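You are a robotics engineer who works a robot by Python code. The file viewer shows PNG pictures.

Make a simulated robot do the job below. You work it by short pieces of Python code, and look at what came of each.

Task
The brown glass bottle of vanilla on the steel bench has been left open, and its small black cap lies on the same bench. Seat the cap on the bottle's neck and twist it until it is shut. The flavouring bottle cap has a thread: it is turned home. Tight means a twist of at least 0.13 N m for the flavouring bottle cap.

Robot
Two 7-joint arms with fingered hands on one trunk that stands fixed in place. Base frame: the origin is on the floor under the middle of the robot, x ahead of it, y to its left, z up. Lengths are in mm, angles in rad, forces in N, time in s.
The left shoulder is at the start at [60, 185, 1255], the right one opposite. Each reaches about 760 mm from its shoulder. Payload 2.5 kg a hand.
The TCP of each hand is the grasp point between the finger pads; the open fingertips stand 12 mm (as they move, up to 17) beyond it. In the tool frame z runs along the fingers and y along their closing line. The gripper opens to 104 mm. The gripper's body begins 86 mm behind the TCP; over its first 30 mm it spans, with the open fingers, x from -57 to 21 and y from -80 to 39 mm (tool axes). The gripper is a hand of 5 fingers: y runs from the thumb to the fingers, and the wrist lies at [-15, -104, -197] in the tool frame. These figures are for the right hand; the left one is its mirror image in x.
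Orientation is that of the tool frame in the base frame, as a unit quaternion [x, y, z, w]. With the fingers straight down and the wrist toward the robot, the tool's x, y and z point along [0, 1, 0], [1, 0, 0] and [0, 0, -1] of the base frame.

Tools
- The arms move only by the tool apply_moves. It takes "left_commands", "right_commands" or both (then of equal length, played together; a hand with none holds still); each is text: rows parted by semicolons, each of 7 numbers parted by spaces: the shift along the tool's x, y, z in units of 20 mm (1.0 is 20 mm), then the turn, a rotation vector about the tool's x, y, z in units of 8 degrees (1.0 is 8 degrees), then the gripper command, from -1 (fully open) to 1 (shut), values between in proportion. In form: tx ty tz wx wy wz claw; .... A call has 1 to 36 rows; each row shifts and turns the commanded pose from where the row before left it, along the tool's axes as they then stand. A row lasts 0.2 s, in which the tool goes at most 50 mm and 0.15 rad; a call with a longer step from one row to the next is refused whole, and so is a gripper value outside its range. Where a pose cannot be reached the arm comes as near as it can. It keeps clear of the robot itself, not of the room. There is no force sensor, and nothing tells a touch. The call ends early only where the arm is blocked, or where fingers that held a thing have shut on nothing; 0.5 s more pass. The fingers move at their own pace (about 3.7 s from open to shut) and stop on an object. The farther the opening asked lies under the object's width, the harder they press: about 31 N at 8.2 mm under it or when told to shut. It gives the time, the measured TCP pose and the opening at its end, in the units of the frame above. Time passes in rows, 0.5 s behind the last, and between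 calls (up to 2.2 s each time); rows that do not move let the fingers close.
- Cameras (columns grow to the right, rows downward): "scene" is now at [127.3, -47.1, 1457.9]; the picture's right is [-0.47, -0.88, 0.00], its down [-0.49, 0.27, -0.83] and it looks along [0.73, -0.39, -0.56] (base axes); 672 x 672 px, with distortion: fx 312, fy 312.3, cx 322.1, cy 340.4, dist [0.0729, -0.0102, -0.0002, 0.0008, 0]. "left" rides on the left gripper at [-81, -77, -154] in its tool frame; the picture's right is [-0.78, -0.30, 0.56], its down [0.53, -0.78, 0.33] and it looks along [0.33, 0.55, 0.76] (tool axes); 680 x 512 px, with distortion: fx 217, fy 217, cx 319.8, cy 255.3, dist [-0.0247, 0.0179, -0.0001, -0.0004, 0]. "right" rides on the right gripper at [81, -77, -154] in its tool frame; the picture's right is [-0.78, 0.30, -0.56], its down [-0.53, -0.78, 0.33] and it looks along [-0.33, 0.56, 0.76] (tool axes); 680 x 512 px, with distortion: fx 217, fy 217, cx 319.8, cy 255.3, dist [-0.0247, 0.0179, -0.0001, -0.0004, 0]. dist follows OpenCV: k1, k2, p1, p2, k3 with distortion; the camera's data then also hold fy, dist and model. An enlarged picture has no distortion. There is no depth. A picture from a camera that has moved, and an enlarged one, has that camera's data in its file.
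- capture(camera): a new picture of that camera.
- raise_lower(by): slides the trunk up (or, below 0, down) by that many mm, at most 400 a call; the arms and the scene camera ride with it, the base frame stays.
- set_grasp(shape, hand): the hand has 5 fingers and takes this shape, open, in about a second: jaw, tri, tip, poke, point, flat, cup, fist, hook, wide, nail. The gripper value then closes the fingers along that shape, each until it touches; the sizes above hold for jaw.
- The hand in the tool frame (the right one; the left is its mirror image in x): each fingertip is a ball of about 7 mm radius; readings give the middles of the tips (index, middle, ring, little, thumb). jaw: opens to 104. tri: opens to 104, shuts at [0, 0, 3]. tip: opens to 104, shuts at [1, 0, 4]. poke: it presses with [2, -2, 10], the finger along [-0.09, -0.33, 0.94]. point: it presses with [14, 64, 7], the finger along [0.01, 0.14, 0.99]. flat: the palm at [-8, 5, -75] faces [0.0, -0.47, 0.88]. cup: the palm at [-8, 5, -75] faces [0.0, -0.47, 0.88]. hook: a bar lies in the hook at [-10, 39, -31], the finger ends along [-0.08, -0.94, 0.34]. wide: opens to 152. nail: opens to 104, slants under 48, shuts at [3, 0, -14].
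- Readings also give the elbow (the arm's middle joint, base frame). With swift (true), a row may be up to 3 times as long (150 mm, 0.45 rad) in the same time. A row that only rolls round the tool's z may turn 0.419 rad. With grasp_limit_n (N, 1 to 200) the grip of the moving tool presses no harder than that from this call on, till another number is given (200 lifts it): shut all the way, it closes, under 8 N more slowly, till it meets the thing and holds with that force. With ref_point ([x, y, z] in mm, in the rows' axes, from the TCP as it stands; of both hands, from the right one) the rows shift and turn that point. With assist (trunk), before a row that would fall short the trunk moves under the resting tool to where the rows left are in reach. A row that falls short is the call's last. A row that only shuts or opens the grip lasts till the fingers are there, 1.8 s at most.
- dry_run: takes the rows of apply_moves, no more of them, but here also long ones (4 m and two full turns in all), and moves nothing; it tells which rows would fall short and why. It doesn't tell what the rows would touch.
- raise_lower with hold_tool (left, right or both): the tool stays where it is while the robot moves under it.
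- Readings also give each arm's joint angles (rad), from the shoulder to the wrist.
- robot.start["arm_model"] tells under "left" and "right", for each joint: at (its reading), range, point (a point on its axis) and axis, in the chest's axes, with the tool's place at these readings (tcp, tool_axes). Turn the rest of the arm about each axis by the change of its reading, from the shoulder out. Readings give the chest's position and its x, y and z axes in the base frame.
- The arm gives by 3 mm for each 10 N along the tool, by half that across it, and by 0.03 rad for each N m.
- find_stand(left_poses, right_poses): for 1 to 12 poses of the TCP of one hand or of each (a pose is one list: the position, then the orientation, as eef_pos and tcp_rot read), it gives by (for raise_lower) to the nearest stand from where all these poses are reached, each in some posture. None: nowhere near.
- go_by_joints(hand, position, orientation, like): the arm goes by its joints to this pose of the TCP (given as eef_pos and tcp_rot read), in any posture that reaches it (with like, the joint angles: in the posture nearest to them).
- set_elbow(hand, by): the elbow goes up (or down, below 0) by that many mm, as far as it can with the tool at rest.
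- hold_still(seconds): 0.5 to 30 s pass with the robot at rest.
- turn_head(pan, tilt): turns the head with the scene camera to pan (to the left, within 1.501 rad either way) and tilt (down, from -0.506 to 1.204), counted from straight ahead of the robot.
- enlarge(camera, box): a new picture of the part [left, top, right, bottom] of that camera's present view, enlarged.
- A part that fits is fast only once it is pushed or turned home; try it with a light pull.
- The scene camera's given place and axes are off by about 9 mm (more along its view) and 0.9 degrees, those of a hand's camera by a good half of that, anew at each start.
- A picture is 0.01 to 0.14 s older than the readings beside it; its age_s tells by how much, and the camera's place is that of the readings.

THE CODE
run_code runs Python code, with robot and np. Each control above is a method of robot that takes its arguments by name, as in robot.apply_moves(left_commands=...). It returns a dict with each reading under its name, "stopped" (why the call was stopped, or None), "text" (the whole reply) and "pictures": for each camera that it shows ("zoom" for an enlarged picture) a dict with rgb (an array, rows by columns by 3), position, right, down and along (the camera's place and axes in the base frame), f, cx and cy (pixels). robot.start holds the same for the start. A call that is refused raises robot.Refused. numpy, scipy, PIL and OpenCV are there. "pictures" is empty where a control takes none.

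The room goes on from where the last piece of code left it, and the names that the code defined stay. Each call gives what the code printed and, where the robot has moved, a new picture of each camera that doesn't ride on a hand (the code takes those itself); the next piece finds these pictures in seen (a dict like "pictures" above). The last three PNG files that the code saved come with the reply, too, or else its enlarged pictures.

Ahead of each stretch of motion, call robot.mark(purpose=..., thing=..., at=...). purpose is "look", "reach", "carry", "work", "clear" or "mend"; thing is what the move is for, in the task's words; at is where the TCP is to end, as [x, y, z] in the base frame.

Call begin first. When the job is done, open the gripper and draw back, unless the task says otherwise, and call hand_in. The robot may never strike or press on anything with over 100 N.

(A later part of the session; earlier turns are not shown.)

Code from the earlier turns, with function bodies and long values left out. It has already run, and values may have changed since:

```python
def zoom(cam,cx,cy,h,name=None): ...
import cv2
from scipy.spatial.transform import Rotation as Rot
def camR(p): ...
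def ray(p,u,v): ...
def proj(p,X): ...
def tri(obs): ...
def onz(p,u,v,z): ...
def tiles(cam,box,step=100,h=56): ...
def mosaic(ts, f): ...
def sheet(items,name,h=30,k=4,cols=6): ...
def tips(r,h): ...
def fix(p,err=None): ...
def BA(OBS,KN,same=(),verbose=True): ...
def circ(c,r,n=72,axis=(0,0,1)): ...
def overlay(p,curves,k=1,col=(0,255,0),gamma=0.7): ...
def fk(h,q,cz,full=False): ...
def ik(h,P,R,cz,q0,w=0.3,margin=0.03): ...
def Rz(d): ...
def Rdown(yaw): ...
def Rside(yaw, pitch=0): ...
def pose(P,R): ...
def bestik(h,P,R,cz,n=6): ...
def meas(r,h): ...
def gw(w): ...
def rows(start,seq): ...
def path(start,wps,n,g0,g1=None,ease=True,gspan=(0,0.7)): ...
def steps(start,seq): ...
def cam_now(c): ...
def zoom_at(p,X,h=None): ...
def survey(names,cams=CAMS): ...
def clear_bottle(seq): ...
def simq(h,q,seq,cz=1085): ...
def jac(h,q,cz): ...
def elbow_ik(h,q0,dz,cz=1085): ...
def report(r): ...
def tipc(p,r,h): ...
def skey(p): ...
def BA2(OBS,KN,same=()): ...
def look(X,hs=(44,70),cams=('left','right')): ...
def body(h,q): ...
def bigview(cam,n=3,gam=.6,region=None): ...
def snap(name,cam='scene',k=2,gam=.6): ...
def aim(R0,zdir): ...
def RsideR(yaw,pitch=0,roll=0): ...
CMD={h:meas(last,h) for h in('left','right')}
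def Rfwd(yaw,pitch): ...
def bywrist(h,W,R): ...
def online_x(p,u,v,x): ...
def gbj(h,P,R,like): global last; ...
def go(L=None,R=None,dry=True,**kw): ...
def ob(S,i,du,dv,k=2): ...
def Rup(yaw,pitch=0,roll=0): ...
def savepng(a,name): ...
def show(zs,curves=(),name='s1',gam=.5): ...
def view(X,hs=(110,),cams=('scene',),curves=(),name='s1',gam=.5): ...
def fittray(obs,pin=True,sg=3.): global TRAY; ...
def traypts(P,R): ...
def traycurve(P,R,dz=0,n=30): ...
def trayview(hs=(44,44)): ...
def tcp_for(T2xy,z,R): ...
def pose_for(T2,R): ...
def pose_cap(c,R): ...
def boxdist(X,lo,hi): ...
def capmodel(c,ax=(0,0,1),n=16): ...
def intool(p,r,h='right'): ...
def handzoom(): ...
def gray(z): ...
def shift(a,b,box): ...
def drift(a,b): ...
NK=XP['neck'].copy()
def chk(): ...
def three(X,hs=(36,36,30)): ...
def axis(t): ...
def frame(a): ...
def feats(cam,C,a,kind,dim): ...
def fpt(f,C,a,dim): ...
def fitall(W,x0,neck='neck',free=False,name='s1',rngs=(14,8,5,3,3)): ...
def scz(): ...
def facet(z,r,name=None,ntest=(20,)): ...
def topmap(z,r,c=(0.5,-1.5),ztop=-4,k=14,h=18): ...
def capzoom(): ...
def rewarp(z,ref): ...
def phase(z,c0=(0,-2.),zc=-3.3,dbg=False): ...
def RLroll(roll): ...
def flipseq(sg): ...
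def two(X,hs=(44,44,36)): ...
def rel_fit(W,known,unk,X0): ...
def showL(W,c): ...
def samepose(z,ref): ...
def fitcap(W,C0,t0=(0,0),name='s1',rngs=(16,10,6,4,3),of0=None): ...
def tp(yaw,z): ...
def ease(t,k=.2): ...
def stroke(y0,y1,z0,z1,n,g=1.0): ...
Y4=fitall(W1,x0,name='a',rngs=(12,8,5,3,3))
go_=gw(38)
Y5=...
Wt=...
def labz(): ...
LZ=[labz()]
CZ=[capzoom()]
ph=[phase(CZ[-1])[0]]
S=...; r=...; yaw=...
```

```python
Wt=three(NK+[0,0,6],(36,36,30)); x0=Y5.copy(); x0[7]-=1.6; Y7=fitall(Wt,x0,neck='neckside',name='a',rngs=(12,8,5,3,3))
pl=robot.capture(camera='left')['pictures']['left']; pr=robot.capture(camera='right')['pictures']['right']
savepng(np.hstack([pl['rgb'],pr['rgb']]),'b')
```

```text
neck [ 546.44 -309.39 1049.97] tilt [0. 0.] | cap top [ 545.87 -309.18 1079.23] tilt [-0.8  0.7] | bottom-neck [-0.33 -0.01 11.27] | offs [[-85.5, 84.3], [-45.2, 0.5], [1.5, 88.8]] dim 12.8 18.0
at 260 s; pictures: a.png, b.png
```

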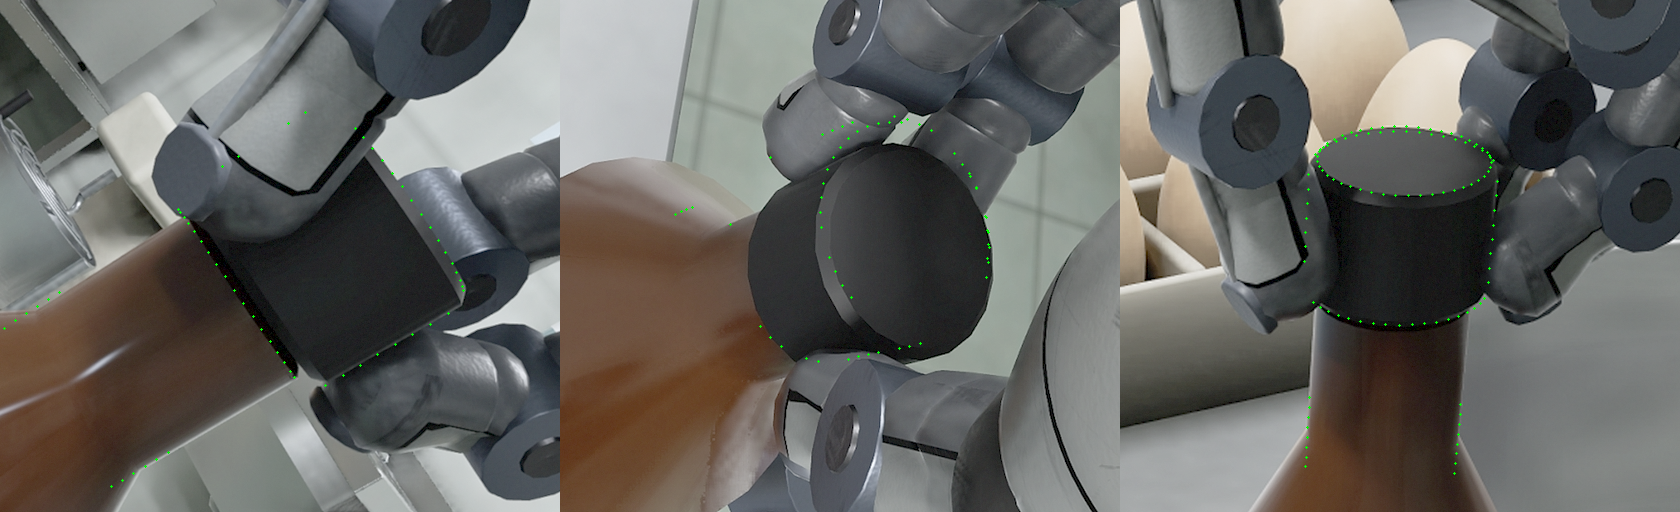

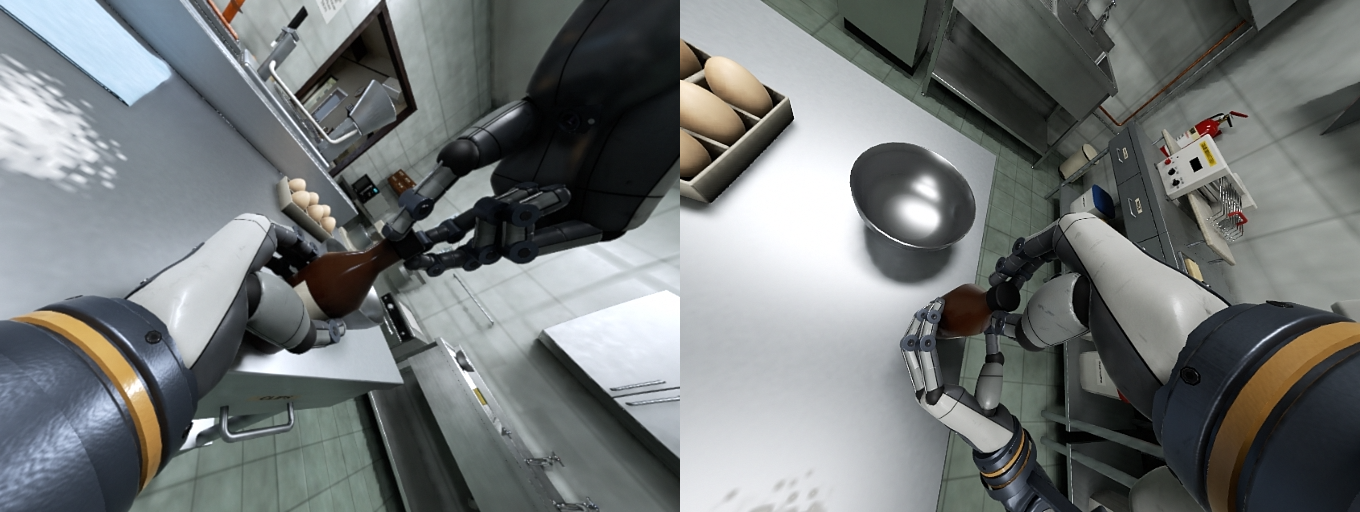

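```python
GB={'left':[[300,40,420,130],[410,340,530,430]],'right':[[450,110,570,200],[280,20,400,110]]}
def gauge(c): return [robot.enlarge(camera=c,box=b)['pictures']['zoom'] for b in GB[c]]
def rotbetween(A,B):
    U=[];V=[]
    for a,b in zip(A,B):
        ga,gb=[cv2.cvtColor(z['rgb'],cv2.COLOR_RGB2GRAY).astype(np.float32) for z in(a,b)]
        gb=(gb-gb.mean())/gb.std()*ga.std()+ga.mean(); ga,gb=[np.clip(g,0,255).astype(np.uint8) for g in(ga,gb)]
        p=cv2.goodFeaturesToTrack(ga,80,0.05,12); q,st,_=cv2.calcOpticalFlowPyrLK(ga,gb,p,None,winSize=(31,31),maxLevel=4)
        p=p[st[:,0]==1,0]; q=q[st[:,0]==1,0]; d=q-p; k=np.linalg.norm(d-np.median(d,0),axis=1)<3
        M=np.array([a['right'],a['down'],a['along']]).T
        f=lambda x:(M@np.c_[(x[:,0]-a['cx'])/a['f'],(x[:,1]-a['cy'])/a['f'],np.ones(len(x))].T).T
        U.append(f(p[k]));V.append(f(q[k]))
    U=np.vstack(U);V=np.vstack(V); U/=np.linalg.norm(U,axis=1)[:,None]; V/=np.linalg.norm(V,axis=1)[:,None]
    Rr,e=Rot.align_vectors(U,V); return Rr.as_rotvec().round(4),len(U),round(e/len(U)**.5,5)
GL1=gauge('left'); GR1=gauge('right')
robot.mark(purpose='work',thing='flavouring bottle cap',at=list(map(float,tp(0,1062)[0])))
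r=go(R=[(CMD['right'][0],CMD['right'][1],gw(38))])
GL0=gauge('left'); GR0=gauge('right')
print('left loaded vs free',rotbetween(GL0,GL1)); print('right',rotbetween(GR0,GR1)); print(phase(capzoom()))
Wt=three(NK+[0,0,6],(36,36,30)); x0=Y5.copy(); x0[7]-=1.6; Y7=fitall(Wt,x0,name='a',rngs=(8,5,3,3))
```

```text
stopped: None clock 261.2 chest [0.4, -0.1, 1083.6] [-480.0, 460.0]
left pos [ 544.5 -309.   976.9] err [0.5 0.8 0.9] roterr [-0.0048 -0.0033 -0.0025] w 47.2 q [0.995, -0.278, -1.152, 0.956, -0.503, -0.298, 2.848]
   tips [[-5.2, 32.1, 3.6], [9.6, 31.9, 4.2], [26.6, 32.3, -0.5], [42.8, 29.3, -12.7], [-1.0, -31.6, 3.1]]
right pos [ 545.4 -310.1 1061.8] err [-0.8  0.1  0.6] roterr [ 0.002  -0.0002  0.0018] w 38.8 q [1.998, 0.237, -1.998, 0.443, 1.381, -2.012, 1.759]
   tips [[8.4, 25.8, 3.9], [-9.4, 25.6, 3.8], [-25.5, -6.7, -56.5], [-35.7, -8.5, -62.3], [-1.2, -26.6, 3.4]]
left loaded vs free (array([-0.0016, -0.0005, -0.0092]), 95, np.float64(0.00035))
right (array([ 0.0004, -0.003 ,  0.0094]), 81, np.float64(0.0016))
(4.2, [-1.26, 0.6, 13.15], 110)
neck [ 545.53 -309.87 1050.04] tilt [ 0.7 -0. ] | cap top [ 545.28 -309.94 1068.26] tilt [-3.3  1.4] | bottom-neck [ 0.79 -0.51  0.25] | offs [[7.5, 5.5], [0.6, -10.6], [-9.8, 0.1]] dim 12.8 18.0
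at 261 s; pictures: scene, a.png
```

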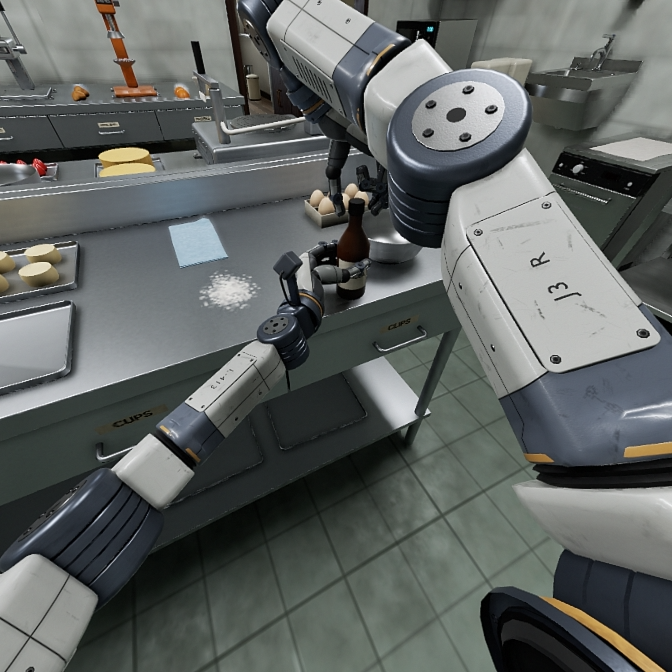

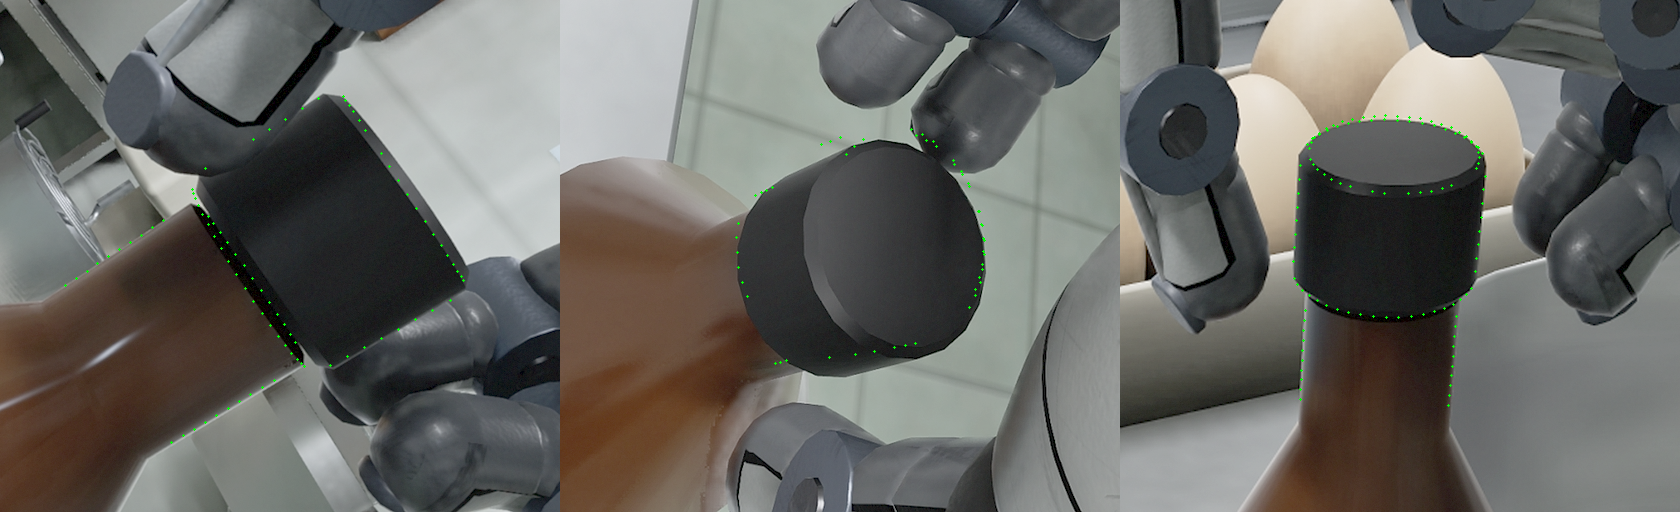

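```python
OFF=np.array([1.7,-0.9,0]); AXc=np.array([547.1,-309.9])
robot.mark(purpose='work',thing='flavouring bottle cap',at=list(map(float,tp(-60,1062)[0])))
S=stroke(-104,-14,1061.5,1062.3,14,gw(38))
r=go(R=S)
p0=phase(capzoom()); print('free',p0); GL0=gauge('left'); LZ=[labz()]
r=go(R=[(*tp(-14,1062.3),1.0)],grasp_limit_n=16)
CZ=[capzoom()]; p=phase(CZ[-1]); ph=[p[0]]; print('gripped',p,rotbetween(GL0,gauge('left'))); yaw=-14
for y1 in (-28,-42):
    S=stroke(yaw,y1,CMD['right'][0][2],CMD['right'][0][2]-0.3,3); yaw=y1
    r=go(R=S); CZ.append(capzoom()); LZ.append(labz()); p=phase(CZ[-1]); ph.append(p[0]); lag=(ph[-2]-ph[-1]+1.5)%18-1.5
    gg=rotbetween(GL0,gauge('left'))
    print('>>> yaw',yaw,p,'lag',lag,'left give',gg)
    if r['stopped'] or abs(gg[0][2])>0.015: break
savepng(np.hstack([cv2.resize((255*(z['rgb']/255)**.55).astype(np.uint8),(450,339)) for z in CZ]),'a')
savepng(np.hstack([cv2.resize(z['rgb'],(450,450)) for z in LZ]),'b')
```

```text
stopped: None clock 264.6 chest [0.4, -0.1, 1084.2] [-480.0, 460.0]
left pos [ 544.3 -309.1  976.8] err [0.3 0.7 0.8] roterr [-0.004  -0.0003 -0.0036] w 47.5 q [0.995, -0.276, -1.152, 0.956, -0.501, -0.298, 2.848]
   tips [[-5.7, 32.4, 3.3], [9.6, 31.9, 4.2], [26.6, 32.3, -0.5], [42.8, 29.3, -12.7], [-0.6, -31.4, 2.4]]
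right pos [ 546.  -312.4 1062.4] err [-1.6 -0.6  0.1] roterr [-0.0016 -0.0012 -0.001 ] w 38.9 q [2.19, 0.923, -1.869, 1.372, 1.489, -1.333, 0.674]
   tips [[8.4, 25.8, 3.9], [-9.4, 25.6, 3.8], [-25.2, -7.0, -54.3], [-35.7, -8.5, -62.3], [-0.5, -27.6, 3.4]]
free (3.7, [0.89, -0.21, 13.14], 146)
stopped: None clock 266.3 chest [0.4, -0.1, 1084.2] [-480.0, 460.0]
left pos [ 544.6 -309.   976.9] err [0.6 0.8 0.9] roterr [-0.0031  0.0008 -0.0045] w 47.3 q [0.995, -0.278, -1.152, 0.956, -0.499, -0.297, 2.848]
   tips [[-6.1, 32.1, 3.3], [10.2, 32.0, 3.4], [26.6, 32.3, -0.5], [42.8, 29.3, -12.7], [-0.6, -31.4, 2.4]]
right pos [ 545.6 -312.4 1062.2] err [-2.  -0.6 -0.1] roterr [-0.0016 -0.0012 -0.001 ] w 18.5 q [2.19, 0.927, -1.869, 1.375, 1.487, -1.333, 0.675]
   tips [[8.6, 15.8, 3.7], [-9.0, 12.2, 4.1], [-25.2, -6.8, -59.9], [-36.1, -8.6, -66.2], [-0.2, -18.7, 3.3]]
gripped (3.7, [1.3, 0.57, 13.17], 124) (array([-0.0005,  0.0005,  0.0002]), 109, np.float64(0.00029))
stopped: None clock 267.4 chest [0.4, -0.2, 1084.2] [-480.0, 460.0]
left pos [ 544.4 -309.   977. ] err [0.4 0.8 1. ] roterr [-0.004  -0.0003 -0.0054] w 47.1 q [0.993, -0.276, -1.15, 0.955, -0.504, -0.291, 2.848]
   tips [[-5.1, 31.8, 3.6], [10.6, 32.1, 4.5], [28.2, 33.8, -0.1], [42.8, 29.3, -12.7], [-0.6, -31.4, 2.4]]
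right pos [ 546.5 -311.9 1061.9] err [-0.6 -0.1 -0.1] roterr [ 0.001  -0.0017  0.0073] w 18.0 q [2.201, 0.871, -1.894, 1.386, 1.401, -1.428, 0.948]
   tips [[9.3, 15.4, 3.8], [-9.1, 12.7, 3.1], [-25.2, -5.7, -65.6], [-37.0, -6.1, -69.0], [-3.0, -18.0, 1.8]]
>>> yaw -28 (9.7, [0.42, 0.6, 13.16], 124) lag 12.0 left give (array([-0.0012, -0.0012, -0.0027]), 104, np.float64(0.00036))
stopped: None clock 268.5 chest [0.4, -0.1, 1084.2] [-480.0, 460.0]
left pos [ 544.4 -309.3  976.1] err [0.4 0.5 0.1] roterr [-0.006  -0.0004 -0.0135] w 47.6 q [0.995, -0.276, -1.152, 0.953, -0.501, -0.284, 2.85]
   tips [[-5.1, 31.8, 3.6], [10.6, 32.1, 4.5], [28.0, 33.0, 0.6], [42.8, 29.3, -12.7], [-0.6, -31.4, 2.4]]
right pos [ 546.4 -311.9 1061.8] err [-0.2 -0.1  0.1] roterr [-0.0028 -0.0035  0.0046] w 17.1 q [2.194, 0.789, -1.915, 1.346, 1.351, -1.548, 1.192]
   tips [[9.3, 15.4, 3.8], [-9.0, 13.1, 2.7], [-24.8, -3.7, -65.5], [-37.0, -6.1, -69.0], [-4.6, -17.9, 1.9]]
>>> yaw -42 (15.7, [-0.36, 0.7, 13.15], 146) lag 12.0 left give (array([-0.0013, -0.002 , -0.0083]), 91, np.float64(0.0004))
at 268 s; pictures: scene, a.png, b.png
```

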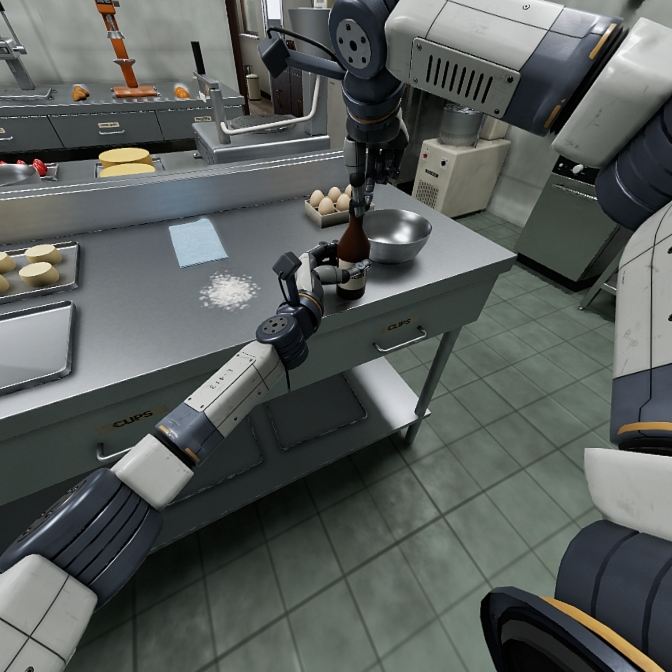

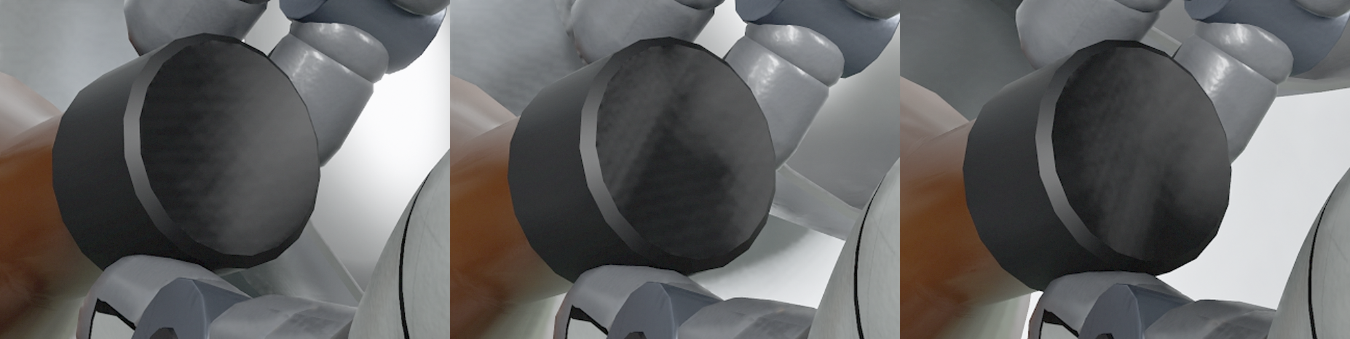

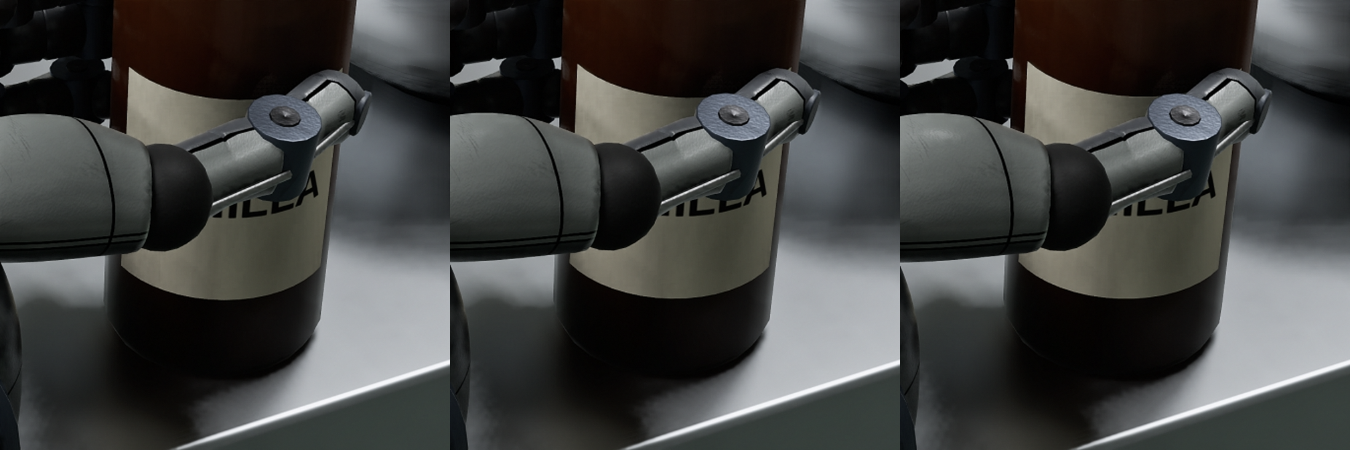

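```python
for y1,ox in ((-56,0.8),(-70,0.0)):
    OFF=np.array([ox,-0.9,0])
    S=stroke(yaw,y1,CMD['right'][0][2],CMD['right'][0][2]-0.2,3); yaw=y1
    r=go(R=S); CZ.append(capzoom()); LZ.append(labz()); p=phase(CZ[-1],c0=(-1.5,0)); ph.append(p[0]); lag=(ph[-2]-ph[-1]+1.5)%18-1.5
    gg=rotbetween(GL0,gauge('left'))
    print('>>> yaw',yaw,p,'lag',lag,'left give',gg)
    if r['stopped'] or abs(gg[0][2])>0.013: break
savepng(np.hstack([cv2.resize((255*(z['rgb']/255)**.55).astype(np.uint8),(450,339)) for z in CZ[-4:]]),'a')
savepng(np.hstack([cv2.resize(z['rgb'],(450,450)) for z in [LZ[0]]+LZ[-3:]]),'b')
```

```text
stopped: None clock 269.7 chest [0.1, 0.1, 1084.1] [-480.0, 460.0]
left pos [ 547.5 -307.4  977.5] err [3.5 2.4 1.5] roterr [-0.0063  0.0036 -0.0016] w 48.0 q [0.998, -0.274, -1.15, 0.953, -0.496, -0.293, 2.85]
   tips [[-6.1, 34.2, 3.8], [11.3, 32.1, 4.5], [28.0, 33.0, 0.6], [43.4, 28.9, -12.4], [-4.0, -29.0, 2.3]]
right pos [ 543.6 -311.5 1063. ] err [-3.3 -0.4  1.5] roterr [ 0.0025 -0.0013  0.0014] w 12.8 q [2.196, 0.693, -1.962, 1.26, 1.361, -1.66, 1.403]
   tips [[8.4, 16.4, 4.0], [-9.9, 0.6, -0.9], [-24.8, -3.7, -65.5], [-37.0, -6.1, -69.0], [2.8, -12.6, 1.5]]
>>> yaw -56 (4.6, [-1.42, -2.69, 12.96], 9) lag 11.1 left give (array([-0.0035,  0.0039,  0.0023]), 95, np.float64(0.0005))
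stopped: None clock 270.5 chest [0.1, 0.1, 1084.1] [-480.0, 460.0]
left pos [ 547.4 -307.9  977.4] err [3.4 1.9 1.4] roterr [-0.0065  0.0076 -0.0016] w 48.0 q [0.998, -0.276, -1.152, 0.951, -0.492, -0.293, 2.85]
   tips [[-6.1, 34.2, 3.8], [11.3, 32.1, 4.5], [26.1, 32.7, 0.5], [43.4, 28.9, -12.4], [-1.9, -28.6, 2.5]]
right pos [ 544.9 -311.3 1062.5] err [-2.5 -0.6  1.2] roterr [-0.0016 -0.0023  0.0049] w 12.2 q [2.159, 0.593, -1.967, 1.131, 1.365, -1.775, 1.573]
   tips [[8.4, 16.4, 4.0], [-9.9, 0.6, -0.9], [-24.8, -3.7, -65.5], [-37.0, -6.1, -69.0], [-1.0, -12.8, 1.5]]
>>> yaw -70 (7.3, [-3.42, 0.41, 12.98], 5) lag 15.3 left give (array([-0.0039,  0.006 ,  0.0019]), 95, np.float64(0.0005))
at 270 s; pictures: scene, a.png, b.png
```

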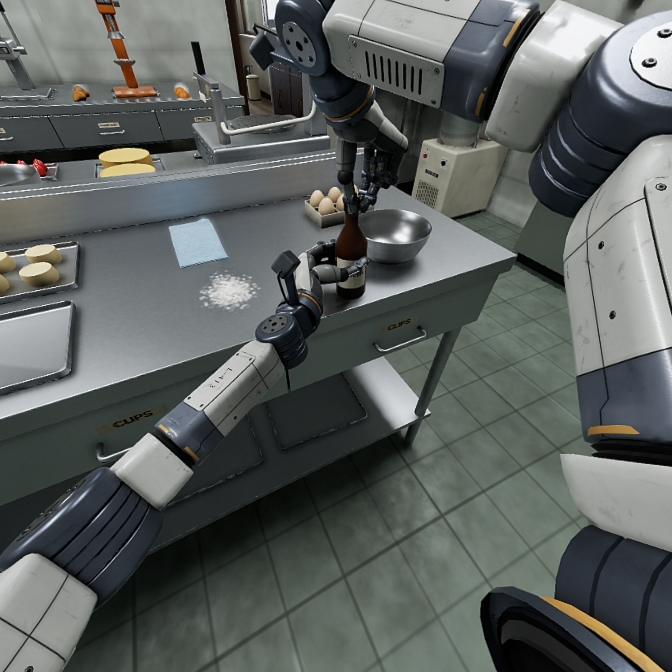

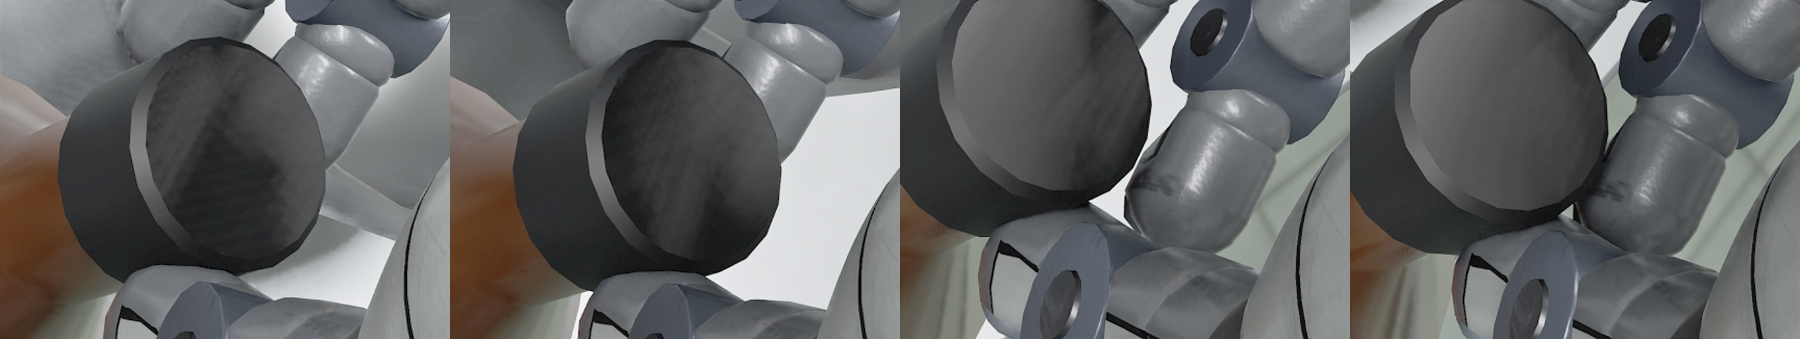

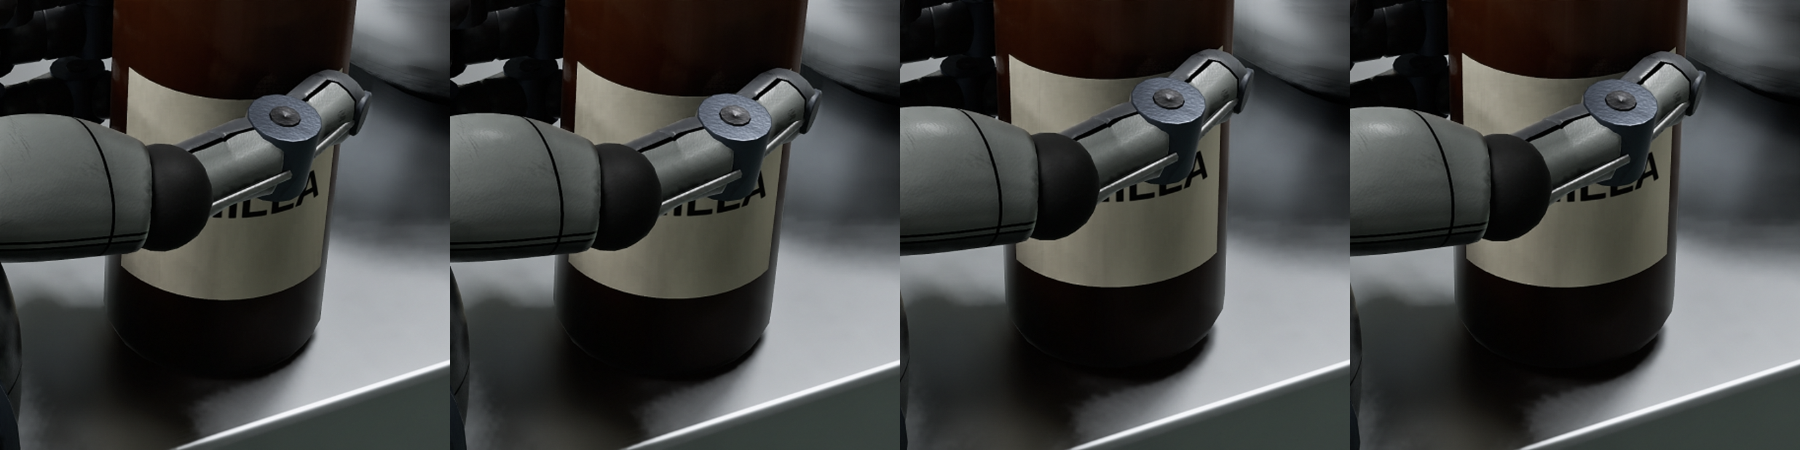

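```python
Wt=three(NK+[0,0,6],(44,44,36)); show(Wt,[],'a')
robot.mark(purpose='mend',thing='flavouring bottle cap',at=list(map(float,CMD['right'][0])))
r=go(R=[(CMD['right'][0],CMD['right'][1],gw(42))])
Wt=three(NK+[0,0,6],(36,36,30)); x0=Y5.copy(); x0[7]-=1.6; Y8=fitall(Wt,x0,name='b',rngs=(14,8,5,3,3))
print(phase(capzoom(),c0=(0,0)),rotbetween(GL0,gauge('left')))
LZ.append(labz()); savepng(np.hstack([z['rgb'] for z in [LZ[0],LZ[-1]]]),'c')
```

```text
stopped: None clock 272.0 chest [0.3, 0.0, 1084.1] [-480.0, 460.0]
left pos [ 544.7 -309.6  977.5] err [0.7 0.2 1.5] roterr [-0.0032  0.0028 -0.0025] w 47.5 q [0.997, -0.276, -1.154, 0.956, -0.494, -0.298, 2.847]
   tips [[-5.9, 32.4, 3.7], [10.9, 31.4, 4.2], [26.1, 32.7, 0.5], [42.2, 29.6, -13.6], [1.3, -30.9, 3.0]]
right pos [ 545.8 -310.8 1060.2] err [-1.6 -0.1 -1.1] roterr [-0.0016 -0.0023  0.0049] w 42.8 q [2.154, 0.59, -1.967, 1.127, 1.363, -1.772, 1.574]
   tips [[7.3, 28.2, 4.3], [-9.4, 28.0, 3.6], [-25.0, -7.5, -55.3], [-38.1, -8.1, -62.5], [0.4, -28.5, 3.3]]
neck [ 541.57 -308.79 1050.73] tilt [ 0.1 -0. ] | cap top [ 541.53 -308.82 1068.87] tilt [ 0.1 -0. ] | bottom-neck [-0.08 -0.02  0.14] | offs [[-16.1, -9.1], [-16.4, -20.3], [-11.7, -4.1]] dim 12.8 18.0
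(2.5, [-2.4, 0.39, 13.1], 125) (array([-0.0008,  0.0017, -0.0003]), 108, np.float64(0.00033))
at 272 s; pictures: scene, a.png, b.png, c.png
```

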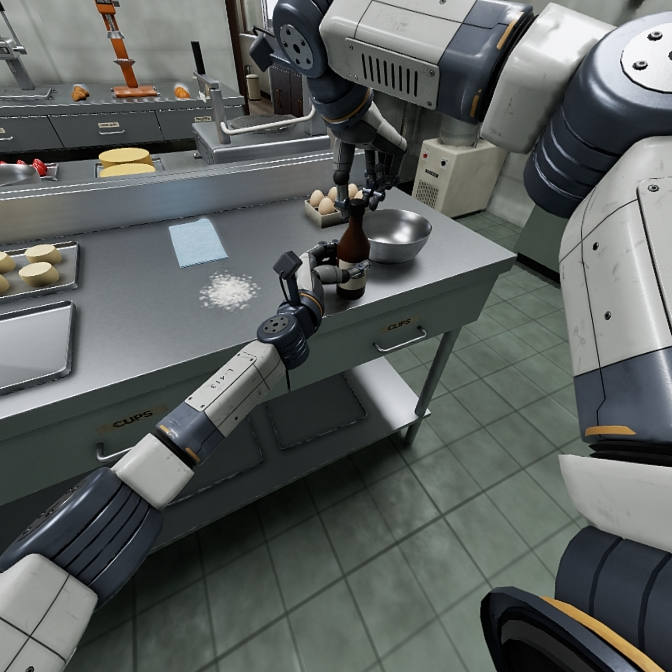

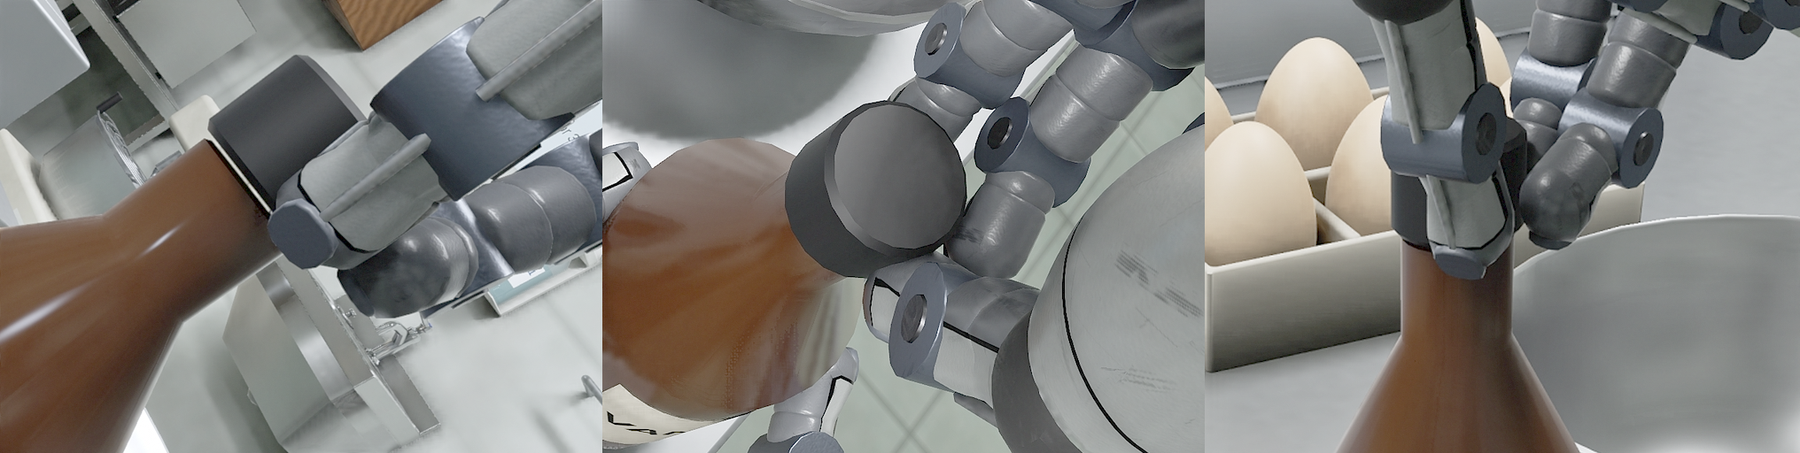

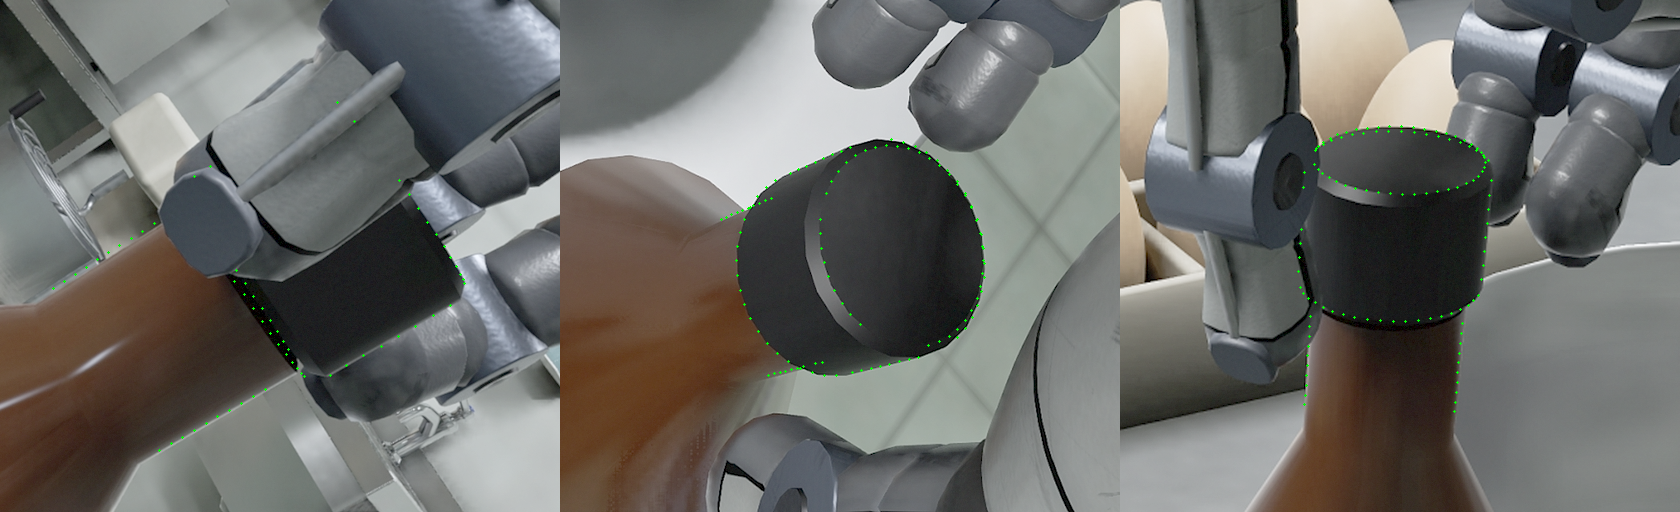

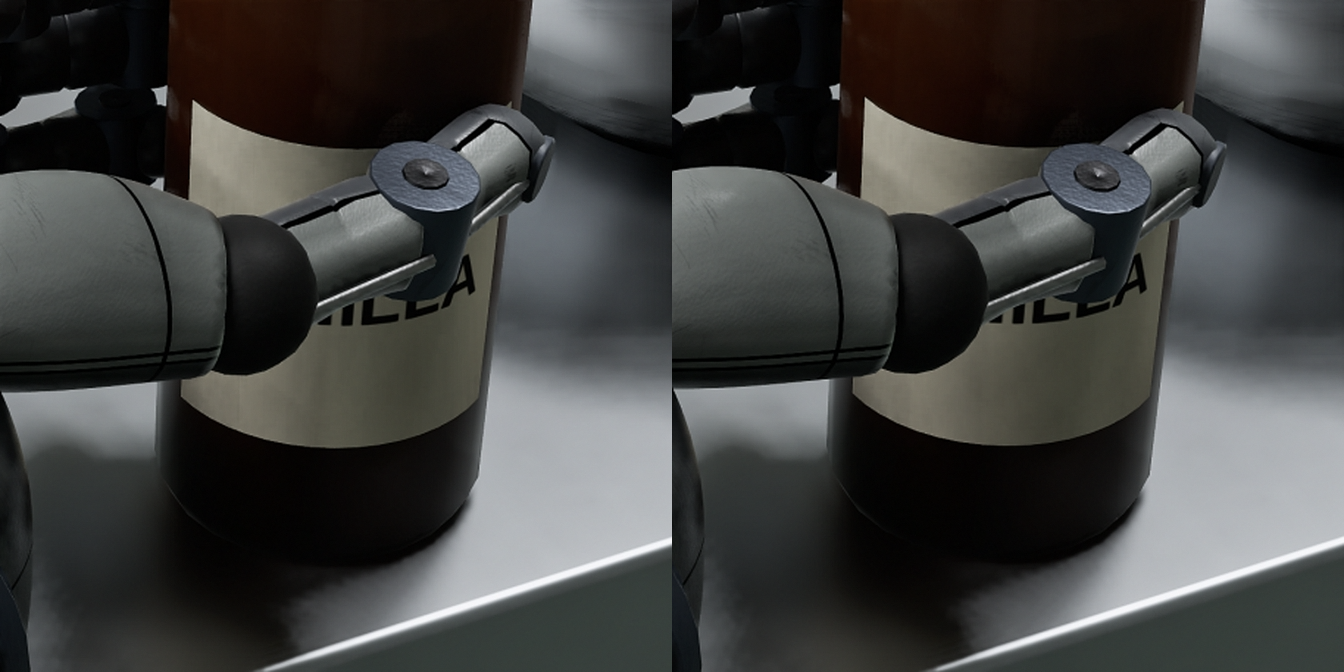

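```python
Pn=CMD['right'][0]+CMD['right'][1]@np.array([-1.0,-0.3,0])+[0,0,1.0]
OFF=np.array([0.5,-0.9,0]); AXc=(Pn+Rdown(-70)@OFF)[:2]; print(AXc)
robot.mark(purpose='work',thing='flavouring bottle cap',at=list(map(float,Pn)))
r=go(R=[(Pn,Rdown(-70),gw(34)),(Pn,Rdown(-70),1.0)],grasp_limit_n=10)
CZ=[capzoom()]; p=phase(CZ[-1],c0=(0,0)); ph=[p[0]]; print('gripped',p,rotbetween(GL0,gauge('left'))); yaw=-70
S=stroke(-70,-93,Pn[2],Pn[2],5); yaw=-93
r=go(R=S); CZ.append(capzoom()); LZ.append(labz()); p=phase(CZ[-1],c0=(-1.5,0)); ph.append(p[0])
print('>>>',p,'lag mod 18',(ph[-2]-ph[-1])%18,'left give',rotbetween(GL0,gauge('left')))
savepng(np.hstack([(255*(z['rgb']/255)**.55).astype(np.uint8) for z in CZ]),'a')
```

```text
[ 546.52754765 -309.78910229]
stopped: None clock 274.1 chest [0.4, -0.1, 1084.0] [-480.0, 460.0]
left pos [ 544.8 -309.3  977.2] err [0.8 0.5 1.2] roterr [-0.002  -0.0001 -0.0056] w 47.3 q [0.995, -0.276, -1.152, 0.956, -0.499, -0.297, 2.847]
   tips [[-5.9, 32.4, 3.7], [10.0, 31.9, 3.1], [27.4, 33.1, 0.0], [41.8, 30.3, -11.7], [0.0, -30.7, 2.9]]
right pos [ 543.8 -311.1 1061.3] err [-2.6 -0.3 -1. ] roterr [-0.0016 -0.0023  0.0049] w 17.8 q [2.159, 0.593, -1.967, 1.136, 1.363, -1.775, 1.576]
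   tips [[8.5, 14.0, 4.3], [-8.2, 12.2, 3.0], [-24.8, -7.0, -61.0], [-36.1, -8.9, -67.5], [0.0, -21.2, 3.4]]
gripped (1.7, [0.23, -0.9, 13.02], 96) (array([ 0.0005, -0.0009, -0.0002]), 107, np.float64(0.00021))
stopped: None clock 275.6 chest [-0.9, -0.1, 1086.4] [-480.0, 460.0]
left pos [ 544.2 -309.2  977.3] err [0.2 0.6 1.3] roterr [-0.0039 -0.0023 -0.0095] w 47.3 q [0.993, -0.274, -1.152, 0.956, -0.503, -0.288, 2.848]
   tips [[-5.9, 32.4, 3.7], [10.3, 31.9, 4.0], [27.9, 33.2, 0.7], [41.8, 30.3, -11.7], [0.0, -30.7, 2.9]]
right pos [ 544.6 -309.8 1061.1] err [-1.4  0.9 -1.2] roterr [ 0.0019 -0.004   0.0044] w 16.7 q [2.084, 0.391, -2.014, 0.784, 1.419, -1.936, 1.772]
   tips [[9.3, 13.4, 3.9], [-9.0, 13.0, 3.9], [-24.7, -5.2, -65.7], [-37.0, -6.1, -71.1], [-3.5, -19.9, 3.3]]
>>> (5.7, [-1.1, -0.08, 12.81], 49) lag mod 18 14.0 left give (array([-0.0002, -0.0021, -0.005 ]), 98, np.float64(0.00034))
at 276 s; pictures: scene, a.png
```

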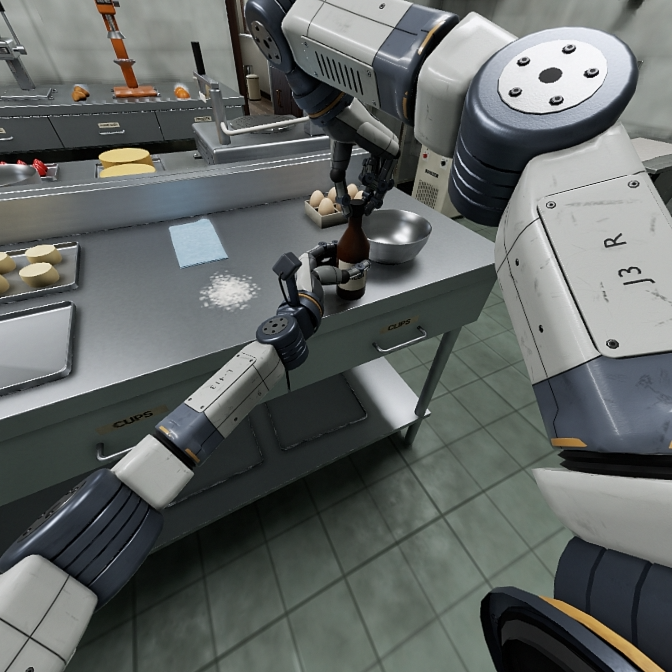

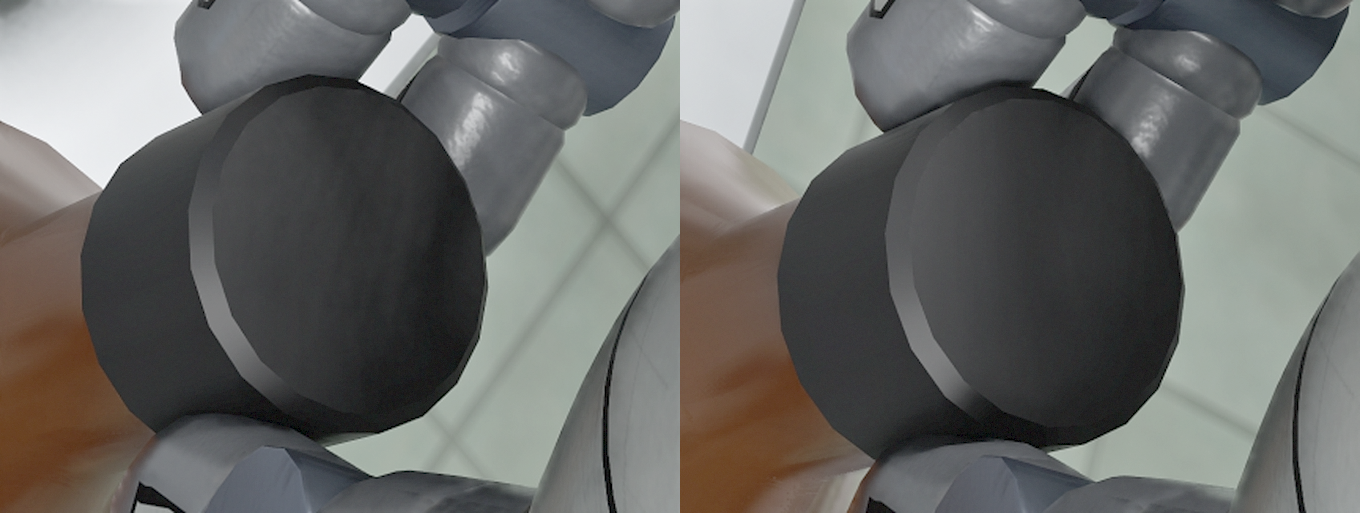

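```python
for z in CZ+[capzoom()]:
    print([phase(z,c0=c,zc=zc) for c,zc in(((0,-2),-3.3),((1,-2),-6.5),((1.5,-2.5),-6.0),((0,-1),-5.5))])
```

```text
[(1.7, [0.23, -0.9, 13.02], 96), (1.7, [2.21, -2.74, 12.93], 146), (1.7, [1.94, -2.49, 12.98], 146), (1.7, [1.67, -2.23, 13.02], 145)]
[(16.8, [-1.17, -1.19, 13.27], 146), (16.8, [0.61, -2.83, 12.98], 148), (16.8, [0.33, -2.58, 13.03], 148), (16.8, [0.05, -2.32, 13.07], 148)]
[(16.8, [-1.17, -1.19, 13.27], 145), (16.8, [0.61, -2.84, 12.98], 147), (16.8, [0.33, -2.58, 13.03], 146), (16.7, [0.06, -2.32, 13.07], 146)]
at 276 s; pictures: 953_zoom.png
```

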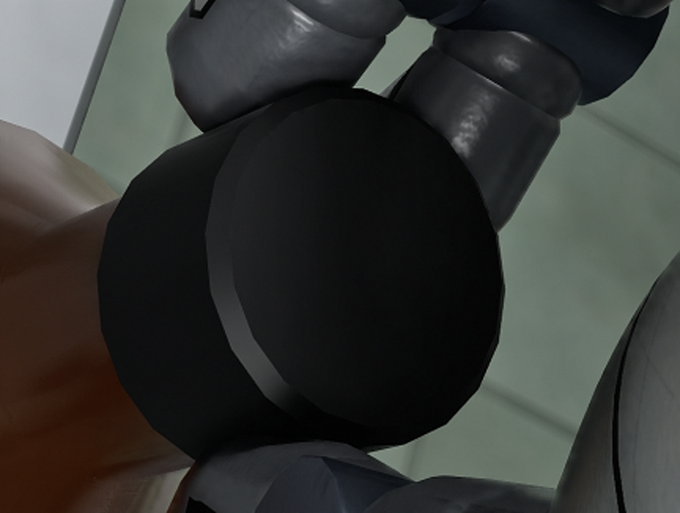

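```python
S=stroke(-93,-104,Pn[2],Pn[2],3); yaw=-104
r=go(R=S,grasp_limit_n=12)
if r:
    CZ.append(capzoom()); LZ.append(labz()); p=phase(CZ[-1],c0=(0,-2.5),zc=-6.5); print('>>>',p,'lag',(16.8-p[0])%18,'left give',rotbetween(GL0,gauge('left')))
    Wa=three(NK+[0,0,6],(30,30,26)); show(Wa,[],'a')
```

```text
stopped: None clock 276.6 chest [-0.8, -0.1, 1086.4] [-480.0, 460.0]
left pos [ 544.7 -309.5  977.3] err [0.7 0.3 1.3] roterr [-0.004  -0.0003 -0.0115] w 47.8 q [0.995, -0.276, -1.152, 0.951, -0.501, -0.284, 2.848]
   tips [[-5.9, 32.4, 3.7], [10.3, 31.9, 4.0], [27.9, 33.2, 0.7], [41.8, 30.3, -11.7], [-0.9, -30.4, 3.4]]
right pos [ 545.6 -311.3 1062.1] err [-0.2 -0.8 -0.2] roterr [ 0.0013 -0.0062  0.0078] w 15.3 q [2.012, 0.255, -2.021, 0.48, 1.408, -2.005, 1.775]
   tips [[8.7, 14.0, 3.5], [-9.2, 11.3, 3.0], [-24.7, -5.2, -65.7], [-37.0, -6.1, -71.1], [-4.5, -19.2, 1.5]]
>>> (6.3, [2.99, -2.72, 13.09], 130) lag 10.5 left give (array([-0.0003, -0.0011, -0.0066]), 98, np.float64(0.00043))
at 277 s; pictures: scene, a.png
```

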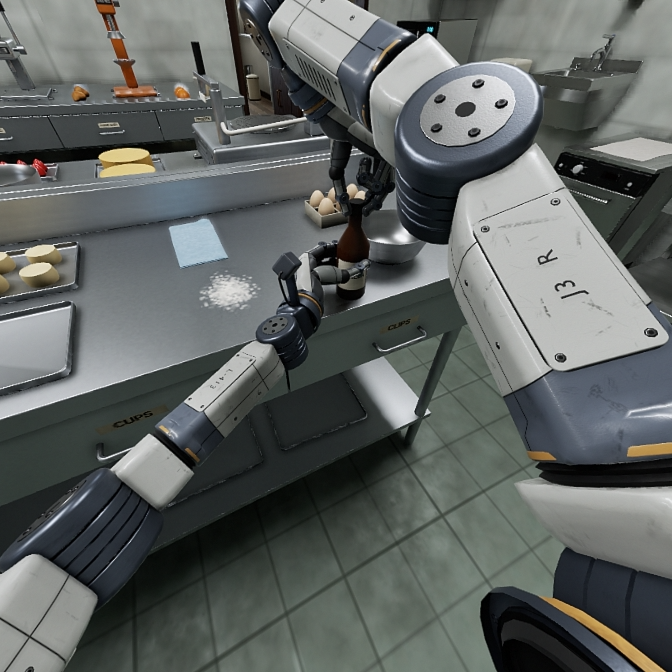

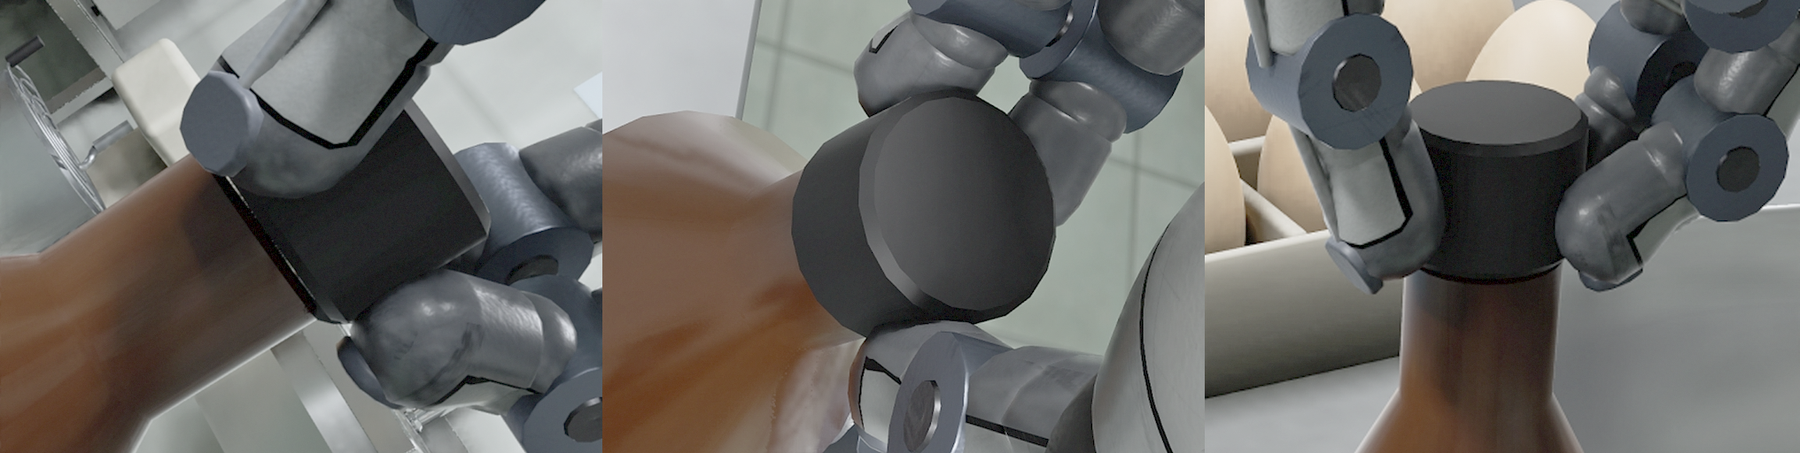

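```python
S=stroke(-104,-96,Pn[2],Pn[2]+2.5,3); yaw=-96
robot.mark(purpose='work',thing='flavouring bottle cap',at=list(map(float,S[-1][0])))
r=go(R=S,grasp_limit_n=10)
p=phase(capzoom(),c0=(1.5,-2.5),zc=-6.5); print('>>>',p,'left give',rotbetween(GL0,gauge('left')))
Wb=three(NK+[0,0,6],(30,30,26)); show(Wb,[],'a')
```

```text
stopped: None clock 277.5 chest [-0.7, -0.3, 1086.4] [-480.0, 460.0]
left pos [ 544.3 -310.   977.3] err [ 0.3 -0.2  1.3] roterr [-0.002  -0.0001 -0.0095] w 47.8 q [0.995, -0.276, -1.152, 0.953, -0.499, -0.29, 2.848]
   tips [[-5.9, 32.4, 3.7], [10.3, 31.9, 4.0], [27.9, 33.2, 0.7], [41.6, 29.0, -12.0], [-0.9, -30.4, 3.4]]
right pos [ 544.5 -310.2 1063.5] err [-1.4  0.4 -1.3] roterr [-0.0021 -0.0019  0.0047] w 15.5 q [2.061, 0.358, -1.998, 0.707, 1.401, -1.965, 1.773]
   tips [[8.7, 14.0, 3.5], [-9.1, 10.3, 2.5], [-24.7, -5.2, -65.7], [-37.0, -6.1, -71.1], [-0.6, -18.7, 3.2]]
>>> (14.3, [4.62, -2.78, 13.1], 112) left give (array([-0.0005, -0.0001, -0.0055]), 97, np.float64(0.00029))
at 278 s; pictures: scene, a.png
```

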